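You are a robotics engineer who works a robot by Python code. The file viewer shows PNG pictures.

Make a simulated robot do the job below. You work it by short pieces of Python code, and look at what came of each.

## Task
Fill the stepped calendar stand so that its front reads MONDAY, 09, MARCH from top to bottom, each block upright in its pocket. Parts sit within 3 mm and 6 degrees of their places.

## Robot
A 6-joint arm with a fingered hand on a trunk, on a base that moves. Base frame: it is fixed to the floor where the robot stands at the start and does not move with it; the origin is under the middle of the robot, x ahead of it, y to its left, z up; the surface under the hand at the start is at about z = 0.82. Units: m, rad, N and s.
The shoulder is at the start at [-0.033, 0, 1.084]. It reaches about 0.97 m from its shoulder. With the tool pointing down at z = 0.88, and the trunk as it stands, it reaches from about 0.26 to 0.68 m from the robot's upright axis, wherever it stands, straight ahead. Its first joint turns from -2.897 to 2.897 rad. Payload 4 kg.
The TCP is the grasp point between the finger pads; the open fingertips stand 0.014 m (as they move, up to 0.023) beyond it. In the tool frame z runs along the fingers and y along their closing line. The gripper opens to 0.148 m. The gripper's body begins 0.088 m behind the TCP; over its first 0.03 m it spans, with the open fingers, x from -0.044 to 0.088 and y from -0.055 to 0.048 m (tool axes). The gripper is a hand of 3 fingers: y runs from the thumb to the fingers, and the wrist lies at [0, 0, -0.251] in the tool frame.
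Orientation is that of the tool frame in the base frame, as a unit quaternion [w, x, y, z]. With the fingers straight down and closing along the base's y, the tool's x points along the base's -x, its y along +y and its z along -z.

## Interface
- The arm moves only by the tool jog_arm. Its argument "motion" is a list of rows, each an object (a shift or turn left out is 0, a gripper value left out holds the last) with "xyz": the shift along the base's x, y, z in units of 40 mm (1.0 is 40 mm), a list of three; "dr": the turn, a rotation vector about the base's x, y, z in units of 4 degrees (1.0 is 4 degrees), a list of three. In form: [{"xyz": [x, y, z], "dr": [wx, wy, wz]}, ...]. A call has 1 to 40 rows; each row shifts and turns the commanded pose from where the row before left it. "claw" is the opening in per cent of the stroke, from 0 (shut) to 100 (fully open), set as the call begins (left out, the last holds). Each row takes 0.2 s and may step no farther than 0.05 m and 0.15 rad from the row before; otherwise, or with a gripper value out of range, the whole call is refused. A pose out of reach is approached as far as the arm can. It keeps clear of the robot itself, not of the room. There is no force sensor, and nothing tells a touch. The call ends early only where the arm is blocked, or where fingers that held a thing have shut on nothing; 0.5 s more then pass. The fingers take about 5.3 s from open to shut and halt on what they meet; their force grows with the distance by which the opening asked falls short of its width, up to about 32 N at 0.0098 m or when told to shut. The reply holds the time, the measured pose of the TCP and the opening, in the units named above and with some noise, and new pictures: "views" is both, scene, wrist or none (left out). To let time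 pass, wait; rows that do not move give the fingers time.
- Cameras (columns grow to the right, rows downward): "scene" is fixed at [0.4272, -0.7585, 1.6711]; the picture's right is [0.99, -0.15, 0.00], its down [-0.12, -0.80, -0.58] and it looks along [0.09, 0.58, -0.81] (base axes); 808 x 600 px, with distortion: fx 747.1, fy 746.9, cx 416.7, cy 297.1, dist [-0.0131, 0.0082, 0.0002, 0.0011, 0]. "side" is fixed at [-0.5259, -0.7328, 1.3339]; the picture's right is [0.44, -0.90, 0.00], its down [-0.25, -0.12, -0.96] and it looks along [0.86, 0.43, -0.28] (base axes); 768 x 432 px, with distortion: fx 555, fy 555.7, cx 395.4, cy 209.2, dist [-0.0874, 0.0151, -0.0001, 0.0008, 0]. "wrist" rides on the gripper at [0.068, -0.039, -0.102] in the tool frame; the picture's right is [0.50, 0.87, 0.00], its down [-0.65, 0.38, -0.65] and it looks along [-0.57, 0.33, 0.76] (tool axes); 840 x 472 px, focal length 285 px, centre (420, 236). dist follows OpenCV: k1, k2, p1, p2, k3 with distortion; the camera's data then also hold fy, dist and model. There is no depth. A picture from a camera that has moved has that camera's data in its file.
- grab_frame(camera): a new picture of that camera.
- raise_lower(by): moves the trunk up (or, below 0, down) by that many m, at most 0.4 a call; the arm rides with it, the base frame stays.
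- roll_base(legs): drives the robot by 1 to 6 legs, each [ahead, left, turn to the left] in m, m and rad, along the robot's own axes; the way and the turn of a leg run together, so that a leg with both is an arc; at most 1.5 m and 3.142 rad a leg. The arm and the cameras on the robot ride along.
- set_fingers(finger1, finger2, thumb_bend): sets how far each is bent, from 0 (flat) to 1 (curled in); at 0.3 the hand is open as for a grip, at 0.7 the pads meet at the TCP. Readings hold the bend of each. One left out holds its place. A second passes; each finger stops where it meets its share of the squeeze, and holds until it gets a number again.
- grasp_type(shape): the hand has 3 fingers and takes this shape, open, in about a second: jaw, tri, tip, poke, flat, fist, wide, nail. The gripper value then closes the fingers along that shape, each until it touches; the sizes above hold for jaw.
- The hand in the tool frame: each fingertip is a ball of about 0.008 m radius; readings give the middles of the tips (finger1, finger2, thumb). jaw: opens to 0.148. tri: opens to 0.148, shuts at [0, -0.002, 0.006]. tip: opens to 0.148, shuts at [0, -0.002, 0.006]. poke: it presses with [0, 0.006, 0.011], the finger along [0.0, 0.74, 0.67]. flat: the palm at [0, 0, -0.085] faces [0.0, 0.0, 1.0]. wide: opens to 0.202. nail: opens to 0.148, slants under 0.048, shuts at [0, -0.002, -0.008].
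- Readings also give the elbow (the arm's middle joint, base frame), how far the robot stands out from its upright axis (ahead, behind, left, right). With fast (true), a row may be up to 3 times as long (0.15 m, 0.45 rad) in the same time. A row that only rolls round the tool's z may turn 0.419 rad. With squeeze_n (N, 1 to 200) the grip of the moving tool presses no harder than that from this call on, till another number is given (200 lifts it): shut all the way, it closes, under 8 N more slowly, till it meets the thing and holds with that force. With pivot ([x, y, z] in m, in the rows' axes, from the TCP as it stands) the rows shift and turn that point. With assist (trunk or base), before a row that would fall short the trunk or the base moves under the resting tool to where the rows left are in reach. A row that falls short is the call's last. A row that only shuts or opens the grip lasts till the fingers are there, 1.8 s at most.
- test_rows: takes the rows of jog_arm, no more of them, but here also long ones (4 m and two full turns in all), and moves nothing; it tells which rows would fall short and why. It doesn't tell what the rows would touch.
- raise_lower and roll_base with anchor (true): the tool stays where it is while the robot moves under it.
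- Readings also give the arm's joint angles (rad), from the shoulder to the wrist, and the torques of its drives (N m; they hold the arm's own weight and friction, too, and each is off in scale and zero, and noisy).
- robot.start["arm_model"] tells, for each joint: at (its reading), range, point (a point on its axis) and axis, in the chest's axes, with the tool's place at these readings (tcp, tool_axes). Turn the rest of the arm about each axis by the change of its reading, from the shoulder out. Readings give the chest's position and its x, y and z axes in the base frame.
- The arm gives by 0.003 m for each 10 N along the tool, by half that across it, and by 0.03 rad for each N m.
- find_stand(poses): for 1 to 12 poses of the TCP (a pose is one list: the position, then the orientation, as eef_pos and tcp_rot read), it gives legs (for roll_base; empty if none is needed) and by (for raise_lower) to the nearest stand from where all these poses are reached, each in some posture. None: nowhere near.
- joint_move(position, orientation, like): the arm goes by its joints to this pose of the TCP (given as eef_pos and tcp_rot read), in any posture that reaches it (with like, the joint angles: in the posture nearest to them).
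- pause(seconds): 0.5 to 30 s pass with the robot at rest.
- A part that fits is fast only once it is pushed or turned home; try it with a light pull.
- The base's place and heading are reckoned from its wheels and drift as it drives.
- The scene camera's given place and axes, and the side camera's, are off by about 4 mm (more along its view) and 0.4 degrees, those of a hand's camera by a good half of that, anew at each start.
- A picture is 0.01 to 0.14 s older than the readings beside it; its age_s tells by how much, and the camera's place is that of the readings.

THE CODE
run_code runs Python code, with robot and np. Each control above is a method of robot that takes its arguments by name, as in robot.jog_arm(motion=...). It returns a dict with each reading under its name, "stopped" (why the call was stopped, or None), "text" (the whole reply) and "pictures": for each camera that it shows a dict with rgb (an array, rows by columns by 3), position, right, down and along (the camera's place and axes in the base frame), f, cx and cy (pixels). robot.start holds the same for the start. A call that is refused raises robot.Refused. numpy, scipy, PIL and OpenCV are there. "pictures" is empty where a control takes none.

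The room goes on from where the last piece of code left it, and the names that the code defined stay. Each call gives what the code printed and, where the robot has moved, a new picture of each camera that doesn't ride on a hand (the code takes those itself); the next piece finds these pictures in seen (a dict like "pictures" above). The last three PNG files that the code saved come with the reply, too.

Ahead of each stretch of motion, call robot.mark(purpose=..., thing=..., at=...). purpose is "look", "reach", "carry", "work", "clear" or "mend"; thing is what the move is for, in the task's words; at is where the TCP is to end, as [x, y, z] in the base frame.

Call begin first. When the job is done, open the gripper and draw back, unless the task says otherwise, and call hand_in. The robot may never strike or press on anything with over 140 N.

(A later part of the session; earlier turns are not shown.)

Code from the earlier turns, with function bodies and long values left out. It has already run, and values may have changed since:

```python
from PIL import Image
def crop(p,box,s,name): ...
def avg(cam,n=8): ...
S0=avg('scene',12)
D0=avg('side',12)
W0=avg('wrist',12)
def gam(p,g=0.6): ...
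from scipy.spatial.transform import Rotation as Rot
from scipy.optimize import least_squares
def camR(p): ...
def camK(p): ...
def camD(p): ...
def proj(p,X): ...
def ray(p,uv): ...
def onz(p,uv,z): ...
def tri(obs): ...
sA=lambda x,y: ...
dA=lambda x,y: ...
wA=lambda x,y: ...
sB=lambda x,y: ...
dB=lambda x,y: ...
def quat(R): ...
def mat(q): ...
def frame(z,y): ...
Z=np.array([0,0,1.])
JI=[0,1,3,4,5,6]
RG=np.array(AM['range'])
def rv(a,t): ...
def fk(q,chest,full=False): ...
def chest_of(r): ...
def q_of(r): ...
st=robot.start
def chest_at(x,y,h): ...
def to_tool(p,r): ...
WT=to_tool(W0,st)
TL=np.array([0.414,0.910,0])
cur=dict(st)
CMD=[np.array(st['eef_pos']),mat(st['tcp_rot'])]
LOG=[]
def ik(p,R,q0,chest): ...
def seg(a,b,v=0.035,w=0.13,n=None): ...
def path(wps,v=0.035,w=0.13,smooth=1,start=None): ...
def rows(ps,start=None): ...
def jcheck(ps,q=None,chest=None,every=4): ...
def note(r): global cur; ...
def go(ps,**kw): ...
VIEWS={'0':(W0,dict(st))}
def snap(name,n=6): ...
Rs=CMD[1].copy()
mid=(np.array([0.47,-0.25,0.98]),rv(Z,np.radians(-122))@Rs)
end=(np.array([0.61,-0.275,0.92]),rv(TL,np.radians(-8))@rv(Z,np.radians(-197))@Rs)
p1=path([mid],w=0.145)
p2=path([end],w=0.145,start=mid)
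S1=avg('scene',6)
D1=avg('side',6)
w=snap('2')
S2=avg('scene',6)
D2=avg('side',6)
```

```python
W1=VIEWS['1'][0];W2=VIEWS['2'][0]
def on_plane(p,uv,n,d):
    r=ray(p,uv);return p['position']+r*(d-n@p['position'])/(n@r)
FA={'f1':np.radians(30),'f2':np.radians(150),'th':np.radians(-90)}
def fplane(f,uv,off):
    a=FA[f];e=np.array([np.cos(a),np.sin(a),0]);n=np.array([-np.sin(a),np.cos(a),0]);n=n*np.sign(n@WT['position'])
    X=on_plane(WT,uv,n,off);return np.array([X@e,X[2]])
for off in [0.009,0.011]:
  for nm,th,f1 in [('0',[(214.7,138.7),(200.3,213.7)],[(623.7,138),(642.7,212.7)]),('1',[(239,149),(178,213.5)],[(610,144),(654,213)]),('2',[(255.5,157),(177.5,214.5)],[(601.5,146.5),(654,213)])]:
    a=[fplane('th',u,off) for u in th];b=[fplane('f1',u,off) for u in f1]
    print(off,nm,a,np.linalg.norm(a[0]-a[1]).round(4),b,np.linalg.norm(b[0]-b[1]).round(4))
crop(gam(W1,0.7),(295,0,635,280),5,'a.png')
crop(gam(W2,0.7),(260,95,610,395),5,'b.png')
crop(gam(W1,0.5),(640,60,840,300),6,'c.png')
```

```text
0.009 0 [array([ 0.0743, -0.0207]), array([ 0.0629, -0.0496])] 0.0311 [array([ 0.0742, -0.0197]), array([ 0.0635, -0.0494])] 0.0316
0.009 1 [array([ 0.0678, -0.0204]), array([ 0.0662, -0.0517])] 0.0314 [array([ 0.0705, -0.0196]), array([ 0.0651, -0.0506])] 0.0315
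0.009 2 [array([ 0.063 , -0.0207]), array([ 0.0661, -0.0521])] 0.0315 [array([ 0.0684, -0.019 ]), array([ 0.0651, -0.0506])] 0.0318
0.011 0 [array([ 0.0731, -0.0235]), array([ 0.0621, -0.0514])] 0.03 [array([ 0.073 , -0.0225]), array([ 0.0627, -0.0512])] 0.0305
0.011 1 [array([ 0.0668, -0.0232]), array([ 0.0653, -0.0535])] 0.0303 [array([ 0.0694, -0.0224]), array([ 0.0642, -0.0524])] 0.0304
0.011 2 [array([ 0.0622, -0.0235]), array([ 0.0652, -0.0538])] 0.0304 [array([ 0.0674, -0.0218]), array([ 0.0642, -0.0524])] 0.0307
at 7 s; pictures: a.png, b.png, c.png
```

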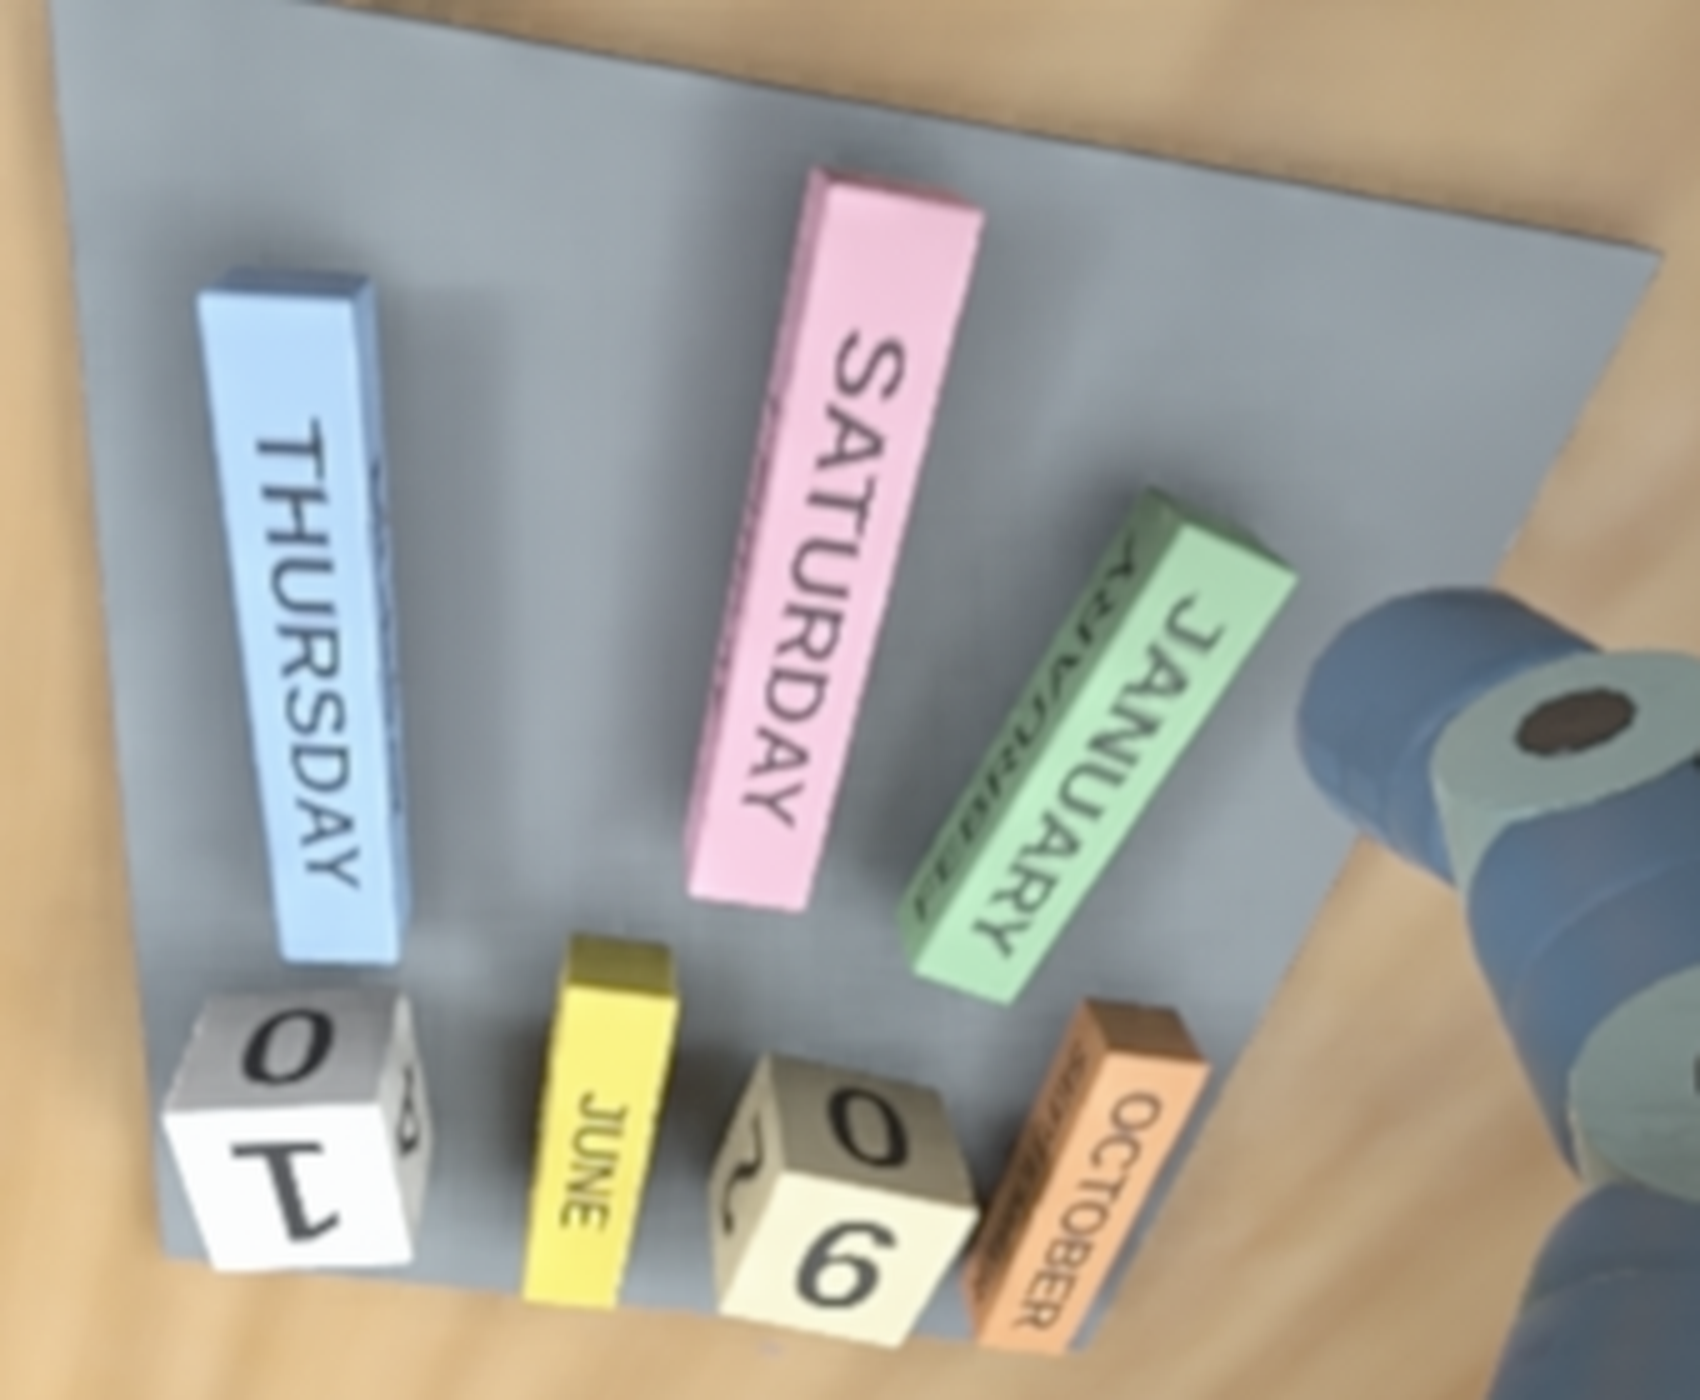

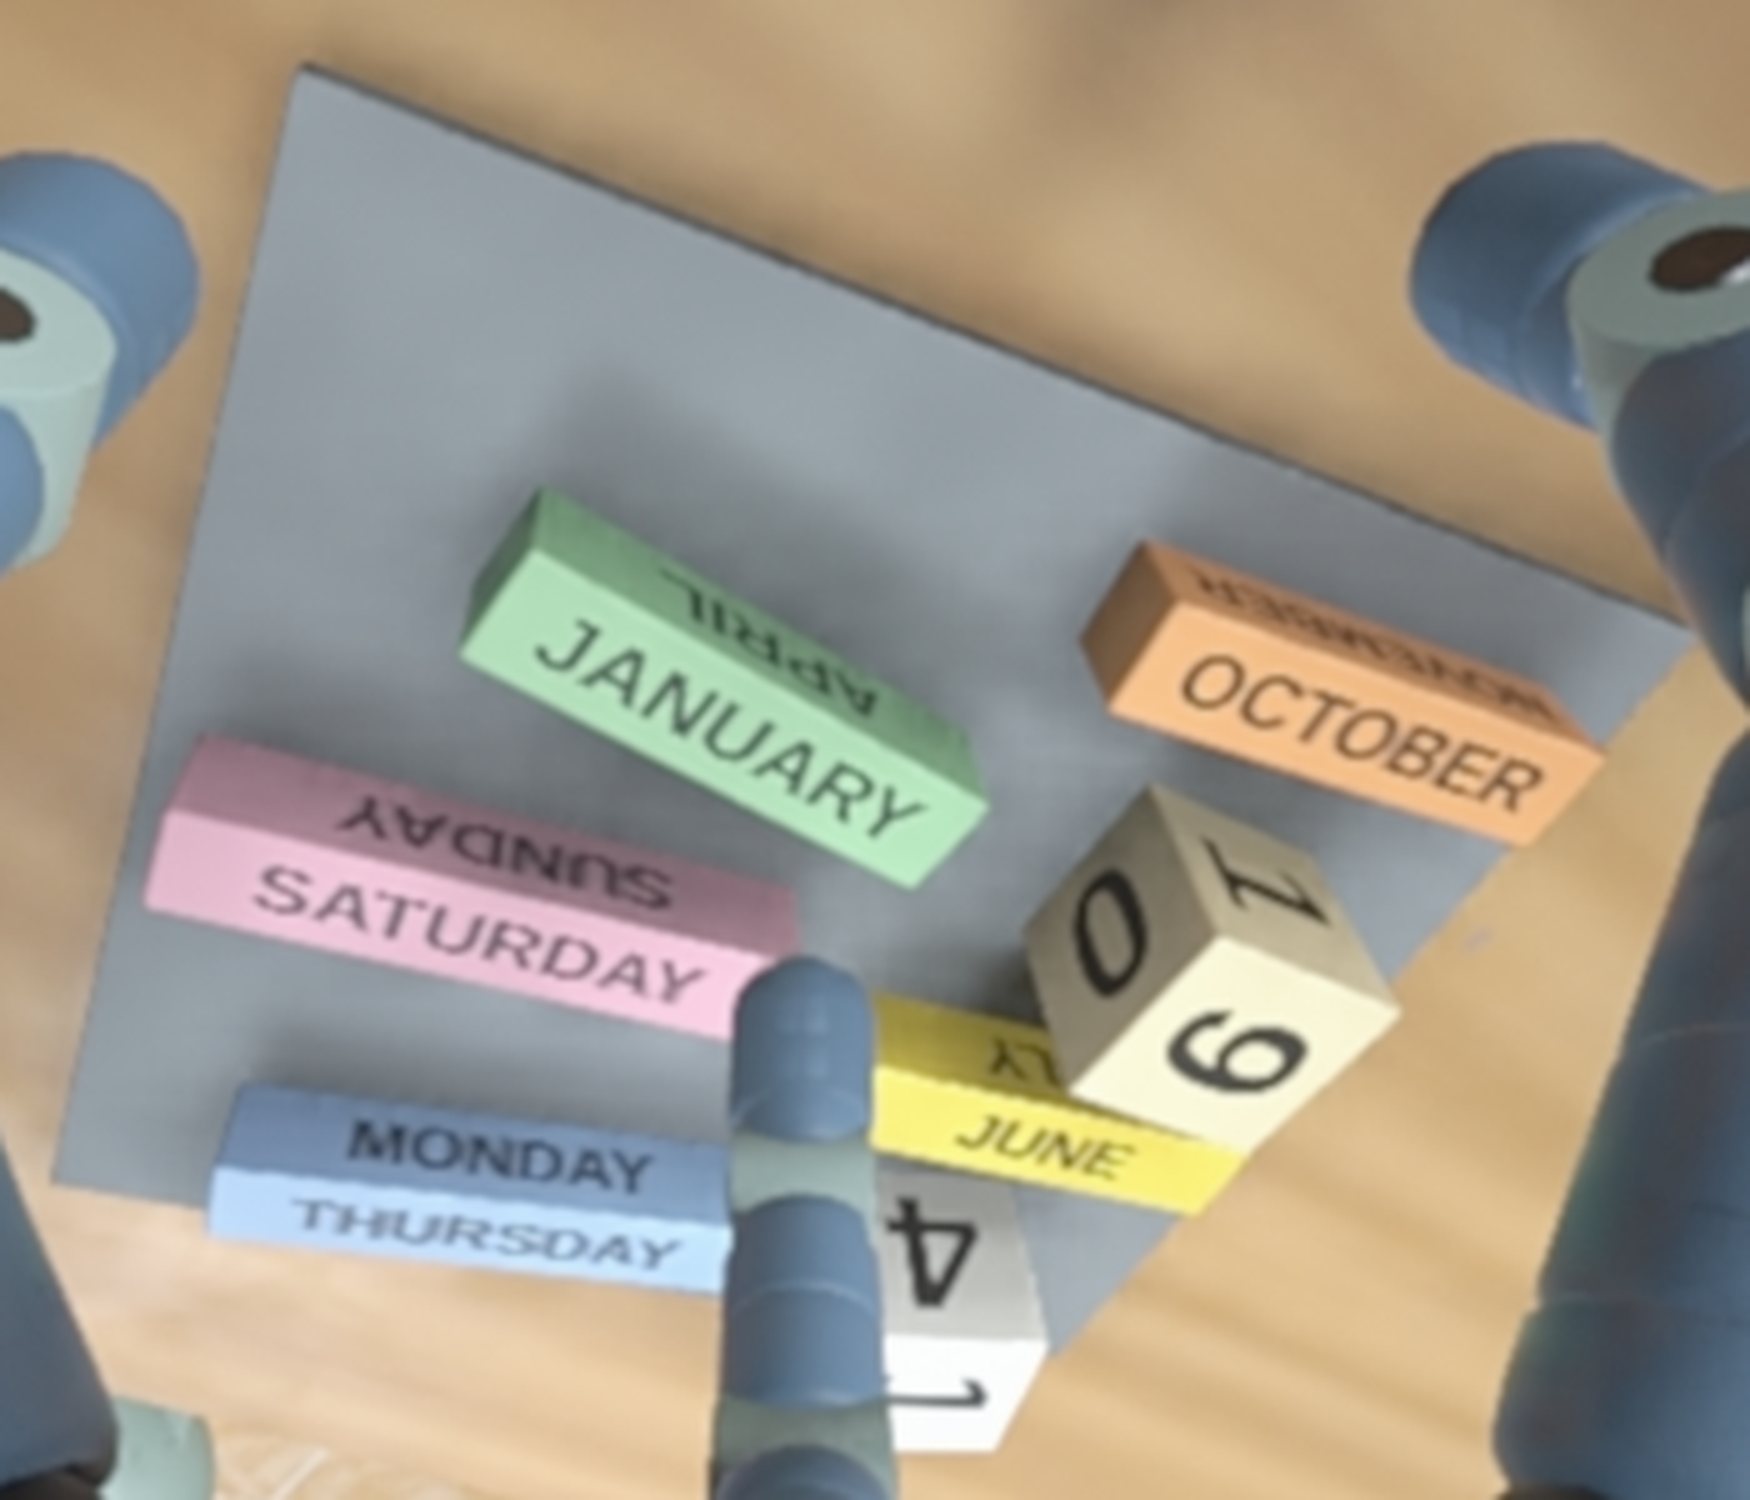

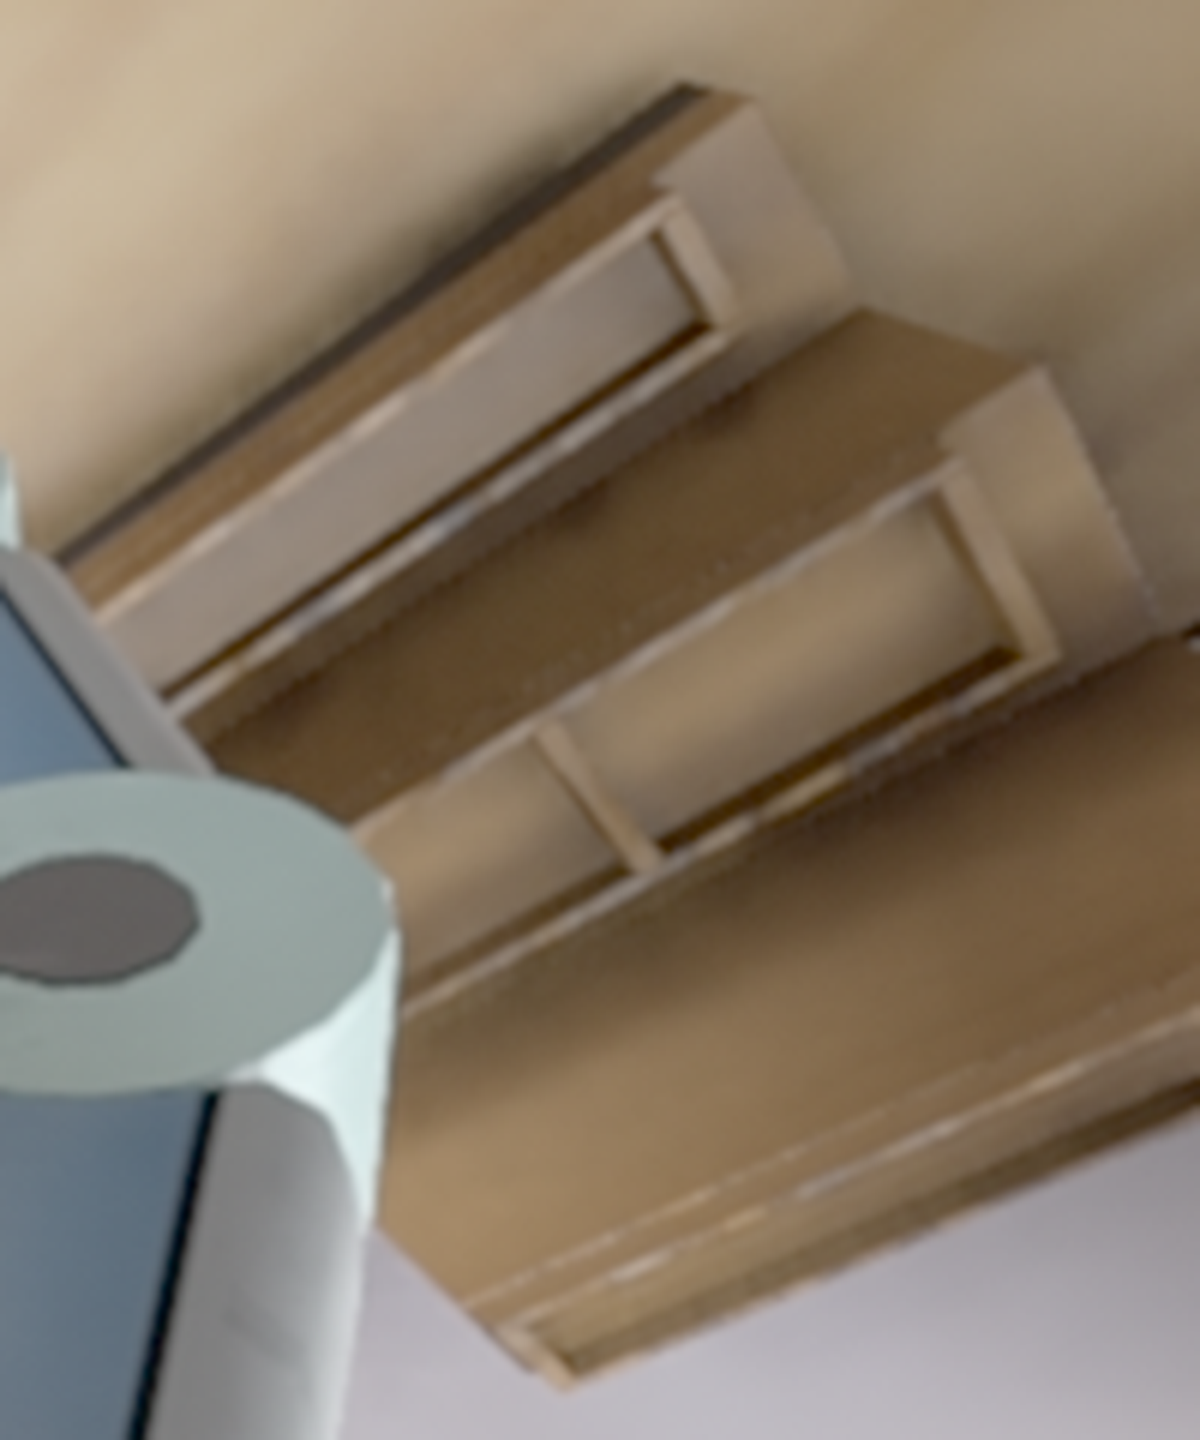

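```python
crop(gam(W2,0.6),(440,0,650,100),7,'a.png')
crop(gam(S2,0.9),(430,200,610,370),7,'b.png')
crop(gam(D1,0.9),(350,130,450,245),10,'c.png')
```

```text
at 7 s; pictures: a.png, b.png, c.png
```

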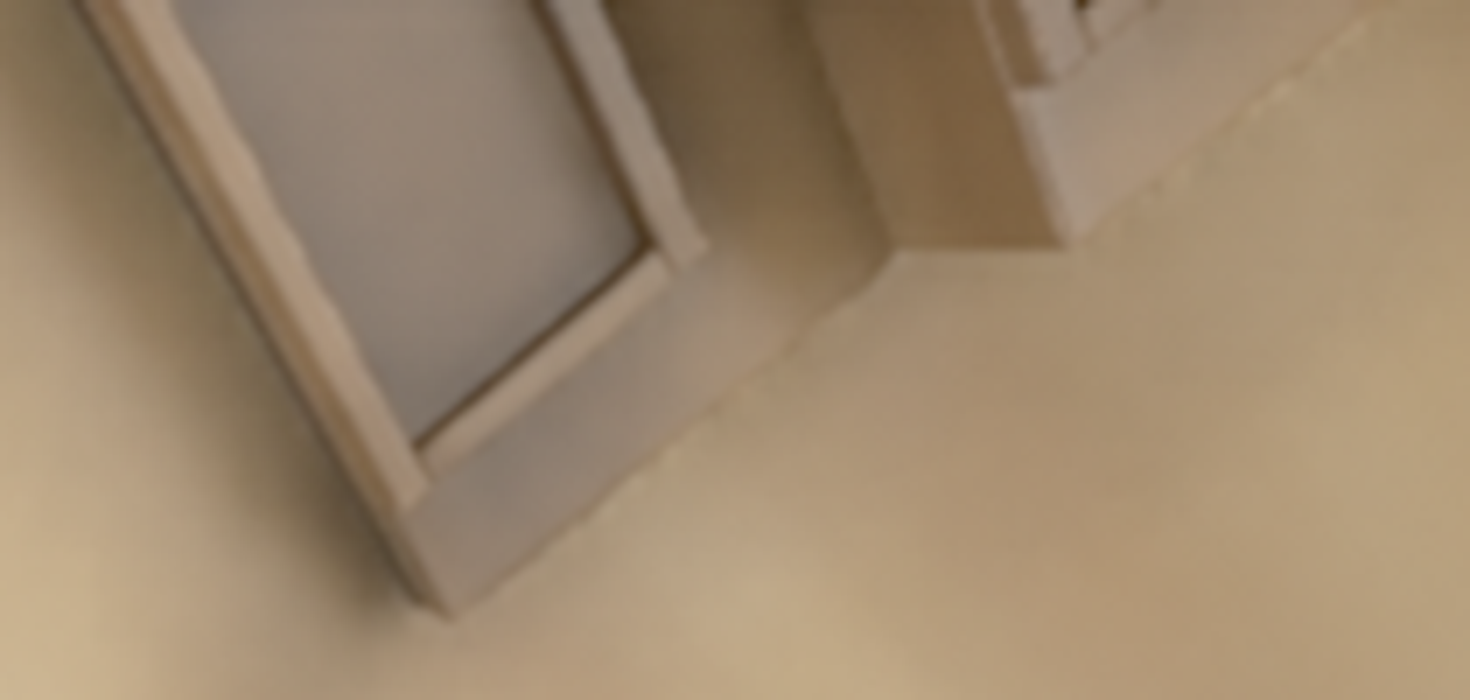

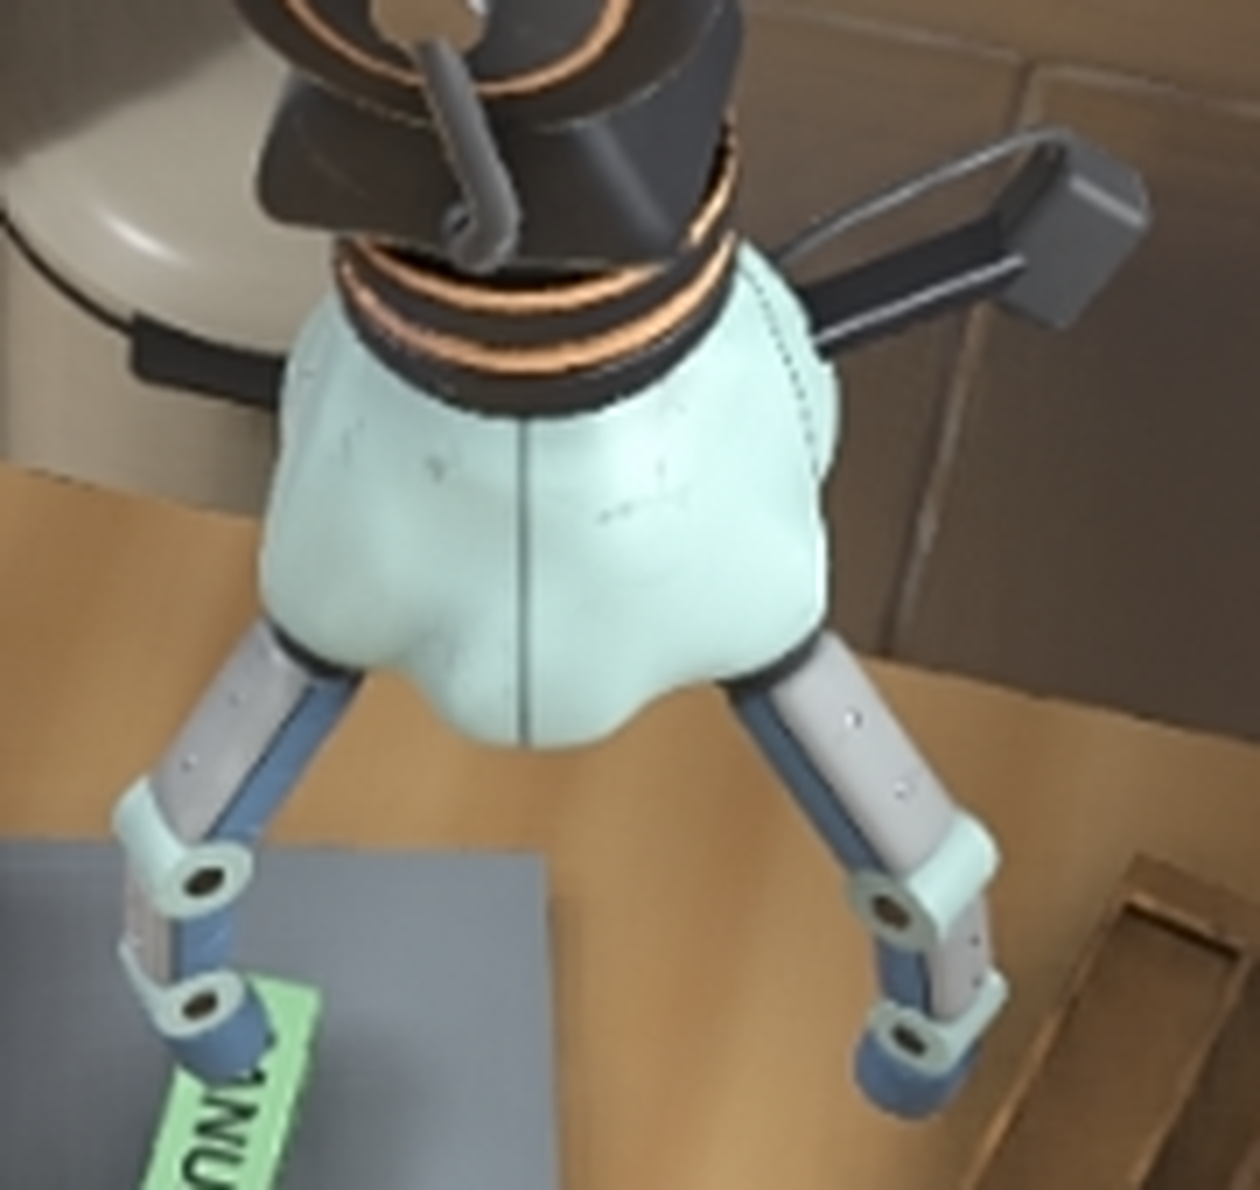

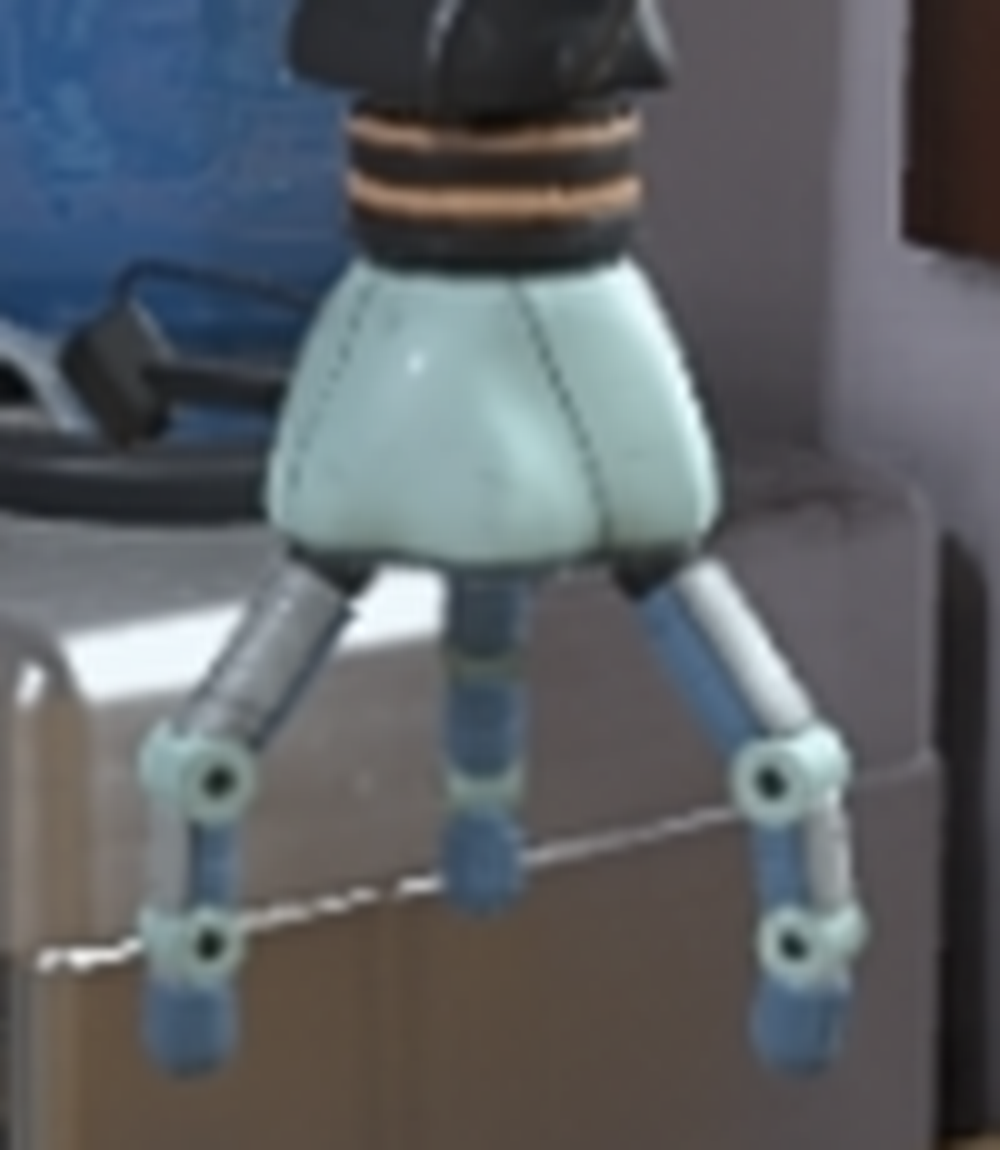

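```python
dC=lambda x,y:np.array([360+x/9,260+y/9]);w1A=lambda x,y:np.array([295+x/5,y/5]);w2A=lambda x,y:np.array([260+x/5,95+y/5])
w1B=lambda x,y:np.array([640+x/6,60+y/6]);w2B=lambda x,y:np.array([440+x/7,y/7])
OBS=[]
def add(cam,f,obj,txt,sig=0.4):
    for it in txt.split(';'):
        k,x,y=it.split();OBS.append((cam,obj,k,f(float(x),float(y)),sig))
add('S',sA,'blue','t-+ 249 166;t++ 335 163;t-- 252 536;t+- 342 533')
add('S',sA,'pink','t-+ 580 98;t++ 661 100;t-- 560 460;t+- 649 462;b-- 560 500;b+- 648 503')
add('S',sA,'green','t-+ 823 214;t++ 905 231;t-- 742 503;t+- 829 520;b-- 739 543;b+- 823 560')
add('S',sA,'white','t-- 170 752;t+- 349 724;t-+ 153 592;t++ 329 565;b-- 187 826;b+- 360 797')
add('S',sA,'yellow','t-+ 473 541;t++ 564 544;t-- 451 879;t+- 547 883;b-- 455 916;b+- 547 919')
add('S',sA,'cream','t-- 635 757;t+- 818 781;t-+ 661 598;t++ 837 621;b-- 633 831;b+- 808 855')
add('S',sA,'orange','t-+ 923 559;t++ 1015 559;t-- 924 898;t+- 1023 899;b+- 1015 934')
add('S',sA,'mat','t-- 72 987;t+- 1100 1024;t-+ 183 108;t++ 1063 135')
add('D',dC,'blue','t-+ 60 255;t++ 112 228;t-- 463 358;b-- 465 452;b-+ 66 338',0.6)
add('D',dC,'pink','t-+ 202 120;t++ 250 96;t-- 567 228;t+- 615 201',0.6)
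add('D',dC,'green','t-+ 462 77;t++ 525 55;t-- 703 180;t+- 763 156',0.6)
add('D',dC,'white','b-- 688 550;b-+ 511 520',0.6)
add('D',dA,'white','t-- 612 582;t+- 657 532;t-+ 489 565;t++ 543 513',0.6)
add('D',dA,'cream','t-- 770 474;t+- 845 434;t-+ 678 441',0.6)
add('D',dA,'mat','t-- 678 770;t+- 1022 513;t-+ 78 564',0.6)
add('0',wA,'mat','t-- 437 52;t+- 113 517;t-+ 990 472;t++ 627 792',0.6)
add('0',wA,'white','t-- 478 249;t+- 437 352;t-+ 606 300;t++ 559 405',0.6)
add('0',wA,'cream','t+- 251 532;t-+ 418 532;t++ 346 597',0.6)
add('0',wA,'blue','t+- 606 400;t++ 857 541;t-+ 889 506',0.6)
add('0',wA,'green','t+- 445 602;t++ 594 731;t-+ 631 707',0.6)
add('1',w1A,'blue','t-+ 196 293;t++ 354 301;t-- 280 961;t+- 399 965;b-+ 226 268;b++ 372 274')
add('1',w1A,'pink','t-+ 831 182;t++ 986 212;t-- 689 895;t+- 804 913;b-+ 812 167')
add('1',w1A,'green','t-+ 1189 519;t++ 1299 574;t-- 913 970;t+- 1009 1004;b-+ 1147 484;b-- 896 925')
add('1',w1A,'white','t-+ 163 1111;t++ 381 1101;t-- 214 1272;t+- 414 1262;b-+ 208 994;b++ 405 986;b+- 434 1150')
add('1',w1A,'yellow','t-+ 566 984;t++ 679 996;t-- 523 1298;t+- 616 1307;b-+ 571 933;b++ 672 944')
add('1',w1A,'cream','t-+ 782 1171;t++ 978 1211;t-- 719 1310;t+- 898 1348;b-+ 767 1052;b++ 938 1090')
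add('1',w1A,'orange','t-+ 1108 1051;t++ 1211 1063;t-- 976 1346;t+- 1064 1356;b-+ 1086 997;b++ 1177 1008')
add('1',w1A,'mat','t++ 1665 254;t-- 160 1256;t+- 1086 1352')
add('2',w2A,'green','t++ 531 549;t-+ 459 655;t+- 990 805;t-- 913 889;b++ 541 487;b+- 968 730')
add('2',w2A,'orange','t++ 1181 600;t-+ 1109 706;t+- 1607 759;t-- 1527 846;b++ 1146 540;b-+ 1080 641')
add('2',w2A,'pink','t++ 171 809;t-+ 144 905;b++ 201 733;b+- 797 893')
add('2',w2A,'blue','t++ 216 1167;t-+ 208 1237;b++ 243 1081')
add('2',w2A,'cream','t++ 1223 936;t+- 1401 1013;t-+ 1065 1089;t-- 1245 1157;b++ 1154 785;b-+ 1024 936')
add('2',w2A,'white','t+- 1047 1341;t-- 994 1450');add('2',w2A,'yellow','t-- 1199 1215');add('2',w2A,'mat','t++ 298 70;t-+ 52 1183')
add('S',sB,'st','0R0 73 584;0R1 80 561;0L1 332 83;1R2 337 602;1R1 312 668;1L2 579 108;2R2 683 767;3R0 803 934;o3FL 988 112;o3BL 1143 172;o3BR 938 702;m1FL 325 128;m1BL 446 180;m1BR 258 555;m1FR 123 492;m2FL 568 150;m2BL 806 255;m2BR 630 650;m2FR 376 530;m2FC 482 340;m2BC 716 447',0.6)
add('D',dB,'st','0R0 422 836;3R0 1022 716;o3BR 1036 302;o3BL 695 150;0L0 104 630;1R2 622 628;1L2 303 445',0.8)
add('0',wA,'st','0R0 362 750;3R0 120 822;o3BR 66 968;o3BL 222 1096;0L0 489 902',0.8)
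add('1',w1B,'st','0L0 683 81;0L1 754 97;1L1 865 306;1L2 1043 364;2L2 1168 634;o1FL 679 191;o1BL 744 332;i1BL 713 324;i1FL 660 228;o2FL 963 456;o2BL 1063 660;i2BL 1024 655;i2FL 940 490;m2FC 548 728;m2BC 652 866;2R3 466 1309;o3FR 495 1326;o3BR 567 1393',0.7)
add('2',w2B,'st','0R1 453 620;0R0 417 603;1R1 897 249;1R2 1071 247;o1FR 408 515;o1BR 712 246;i1FR 420 455;i1BR 655 250;o2FR 1056 84',0.6)
PAR=dict(zm=0.822,bw=0.022,Ld=0.1,Lm=0.083,cs=0.043,mw=0.243,mh=0.25,
 blue_x=0.42,blue_y=-0.26,blue_a=-0.07,pink_x=0.505,pink_y=-0.25,pink_a=-0.2,green_x=0.56,green_y=-0.28,green_a=-0.42,white_x=0.402,white_y=-0.354,white_a=0.03,
 yellow_x=0.46,yellow_y=-0.37,yellow_a=-0.2,cream_x=0.515,cream_y=-0.38,cream_a=-0.3,orange_x=0.57,orange_y=-0.39,orange_a=-0.2,mat_x=0.494,mat_y=-0.31,mat_a=-0.185,
 st_x=0.709,st_y=-0.278,st_a=-0.66,W=0.117,d1=0.044,d2=0.108,d3=0.14,h0=0.817,h1=0.827,h2=0.853,h3=0.897,hr=0.003,t=0.0025,
 u1=0.015,a1=0.03,l1=0.09,u2=0.07,a2=0.05,l2=0.097,u3=0.125,a3=0.03,l3=0.11)
PRI={}
for c,sp,sr in [('S',0.005,0.007),('D',0.005,0.007),('H',0.0025,0.004),('0',0.0004,0.0012),('1',0.0004,0.0012),('2',0.0004,0.0012)]:
    for i in range(6): PAR[f'c{c}{i}']=0.;PRI[f'c{c}{i}']=sp if i<3 else sr
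def six(P,c): return np.array([P.get(f'c{c}{i}',0.) for i in range(6)])
def pert(p,d):
    R=camR(p);q=dict(p);q['position']=p['position']+R.T@d[:3];R2=Rot.from_rotvec(d[3:]).as_matrix().T@R
    q['right'],q['down'],q['along']=R2;return q
def getcam(P,c):
    if c=='S':return pert(S0,six(P,'S'))
    if c=='D':return pert(D0,six(P,'D'))
    return pert(pert(VIEWS[c][0],six(P,'H')),six(P,c))
def dims(P,o):
    return {'blue':(P['bw'],P['Ld'],P['bw']),'pink':(P['bw'],P['Ld'],P['bw']),'white':(P['cs'],)*3,'cream':(P['cs'],)*3,'mat':(P['mw'],P['mh'],0)}.get(o,(P['bw'],P['Lm'],P['bw']))
def stp(P,u,v,z):
    c,s=np.cos(P['st_a']),np.sin(P['st_a']);return np.array([P['st_x']+c*u-s*v,P['st_y']+s*u+c*v,z])
def point(P,o,k):
    if o=='st':
        if k[0] in '0123':
            return stp(P,[0,P['d1'],P['d2'],P['d3']][int(k[0])],P['W']/2*(1 if k[1]=='L' else -1),P['h'+k[2]])
        e={'o':0,'m':0.5,'i':1}[k[0]]*P['t'];n=k[1]
        return stp(P,P['u'+n]+(P['a'+n]/2-e)*(1 if k[2]=='B' else -1),(P['l'+n]/2-e)*{'L':1,'R':-1,'C':0}[k[3]],P['h'+n]+P['hr'])
    a,b,h=dims(P,o);x=a/2*(1 if k[1]=='+' else -1);y=b/2*(1 if k[2]=='+' else -1);c,s=np.cos(P[o+'_a']),np.sin(P[o+'_a'])
    return np.array([P[o+'_x']+c*x-s*y,P[o+'_y']+s*x+c*y,P['zm']+(h if k[0]=='t' else 0)])
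def solve(PAR,OBS,free=None):
    keys=free or list(PAR);cams=sorted({o[0] for o in OBS});by={c:[o for o in OBS if o[0]==c] for c in cams}
    def f(x):
        P=dict(PAR);P.update(zip(keys,x));r=[]
        for c in cams:
            X=np.array([point(P,o[1],o[2]) for o in by[c]]);r.append(((proj(getcam(P,c),X)-np.array([o[3] for o in by[c]]))/np.array([o[4] for o in by[c]])[:,None]).ravel())
        r.append(np.array([P[k]/s for k,s in PRI.items() if k in keys]));return np.concatenate(r)
    s=least_squares(f,[PAR[k] for k in keys],loss='soft_l1',f_scale=1.5,x_scale=0.001,max_nfev=40)
    P=dict(PAR);P.update(zip(keys,s.x));sd=dict(zip(keys,np.sqrt(np.diag(np.linalg.pinv(s.jac.T@s.jac)))))
    for c in cams:
        e=np.array([proj(getcam(P,c),point(P,o[1],o[2]))[0]-o[3] for o in by[c]]);print(c,'rms',np.sqrt((e**2).mean()).round(2),[(o[1],o[2],x.round(1)) for o,x in zip(by[c],e) if abs(x).max()>1.3])
    return P,sd
PAR,SD=solve(PAR,OBS)
print('; '.join(f'{k} {v:.4f}({SD[k]*1e4:.0f})' for k,v in PAR.items()))
```

```text
0 rms 0.54 [('st', 'o3BR', array([-1.4,  0.2]))]
1 rms 0.57 [('green', 'b--', array([ 0. , -2.5])), ('white', 'b+-', array([-0.1, -2.8])), ('st', 'o1BL', array([ 1.5, -1.5]))]
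2 rms 0.51 [('cream', 'b-+', array([-0.8, -1.6]))]
D rms 0.38 []
S rms 0.31 []
zm 0.8283(27); bw 0.0215(1); Ld 0.1097(4); Lm 0.0875(3); cs 0.0415(2); mw 0.2393(8); mh 0.2490(8); blue_x 0.4170(5); blue_y -0.2596(5); blue_a -0.0868(40); pink_x 0.5000(5); pink_y -0.2509(5); pink_a -0.1866(35); green_x 0.5493(5); green_y -0.2849(5); green_a -0.4104(35); white_x 0.3988(5); white_y -0.3550(5); white_a 0.0199(56); yellow_x 0.4578(5); yellow_y -0.3670(5); yellow_a -0.1846(42); cream_x 0.5099(5); cream_y -0.3798(5); cream_a -0.3081(53); orange_x 0.5659(6); orange_y -0.3875(6); orange_a -0.1889(39); mat_x 0.4887(5); mat_y -0.3117(5); mat_a -0.1860(28); st_x 0.7037(9); st_y -0.2788(8); st_a -0.6691(33); W 0.1191(5); d1 0.0441(3); d2 0.1079(8); d3 0.1380(8); h0 0.8232(28); h1 0.8334(28); h2 0.8578(27); h3 0.9018(27); hr 0.0048(4); t 0.0033(2); u1 0.0146(3); a1 0.0291(4); l1 0.0955(6); u2 0.0686(4); a2 0.0483(5); l2 0.0953(5); u3 0.1221(7); a3 0.0282(8); l3 0.1162(8); cS0 -0.0026(23); cS1 0.0007(25); cS2 0.0064(30); cS3 0.0059(23); cS4 -0.0037(25); cS5 -0.0029(24); cD0 0.0015(33); cD1 0.0001(34); cD2 -0.0009(37); cD3 -0.0005(25); cD4 0.0015(28); cD5 -0.0017(32); cH0 0.0003(7); cH1 -0.0011(17); cH2 -0.0034(21); cH3 -0.0026(14); cH4 -0.0035(19); cH5 0.0027(23); c00 0.0000(4); c01 -0.0001(4); c02 -0.0001(4); c03 -0.0000(10); c04 -0.0003(11); c05 0.0004(11); c10 0.0001(4); c11 -0.0001(4); c12 0.0005(4); c13 0.0005(11); c14 0.0005(11); c15 0.0011(11); c20 -0.0001(4); c21 0.0002(4); c22 -0.0004(4); c23 -0.0007(11); c24 -0.0005(11); c25 -0.0013(12)
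at 7 s; pictures: none, as the robot has not moved
```

```python
from PIL import ImageDraw
def tips_w(r): return np.array(r['eef_pos'])+np.array(r['fingertips'])@mat(r['tcp_rot']).T
def sph(cam,c,rad=0.008,n=48):
    d=c-cam['position'];L=np.linalg.norm(d);d/=L;a=np.cross(d,[0.1,0.2,1]);a/=np.linalg.norm(a);b=np.cross(d,a);t=np.linspace(0,2*np.pi,n)
    return c-d*rad*rad/L+rad*np.sqrt(1-rad*rad/L/L)*(np.outer(np.cos(t),a)+np.outer(np.sin(t),b))
def overlay(img,cam,lines,box,s,name=None,col=(255,0,0)):
    im=Image.fromarray(img).crop(box);im=im.resize((int(im.width*s),int(im.height*s)),Image.BICUBIC);d=ImageDraw.Draw(im)
    for L in lines:
        L=np.array(L)
        if ((L-cam['position'])@cam['along']).min()<0.005: continue
        uv=(proj(cam,L)-box[:2])*s;d.line([tuple(x) for x in uv],fill=col,width=1)
    if name: im.save(name)
    return im
def sheet(ims,cols,name):
    w=max(i.width for i in ims);h=max(i.height for i in ims);o=Image.new('RGB',(w*cols,h*((len(ims)+cols-1)//cols)))
    for k,i in enumerate(ims): o.paste(i,((k%cols)*w,(k//cols)*h))
    o.save(name)
def tipsheet(items,half,s,name,cols=3):
    ims=[]
    for img,cam,r in items:
        for t in tips_w(r):
            u=proj(cam,t)[0].round().astype(int);ims.append(overlay(gam(img,0.8),cam,[sph(cam,t)],(u[0]-half,u[1]-half,u[0]+half,u[1]+half),s))
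    sheet(ims,cols,name)
cD=getcam(PAR,'D');cS=getcam(PAR,'S')
tipsheet([(D0,cD,VIEWS['0'][1]),(D1,cD,VIEWS['1'][1]),(D2,cD,VIEWS['2'][1])],12,14,'a.png')
tipsheet([(S0,cS,VIEWS['0'][1]),(S1,cS,VIEWS['1'][1]),(S2,cS,VIEWS['2'][1])],21,8,'b.png')
tipsheet([(VIEWS[k][0],getcam(PAR,k),VIEWS[k][1]) for k in '012'],42,4,'c.png')
```

```text
at 7 s; pictures: a.png, b.png, c.png
```

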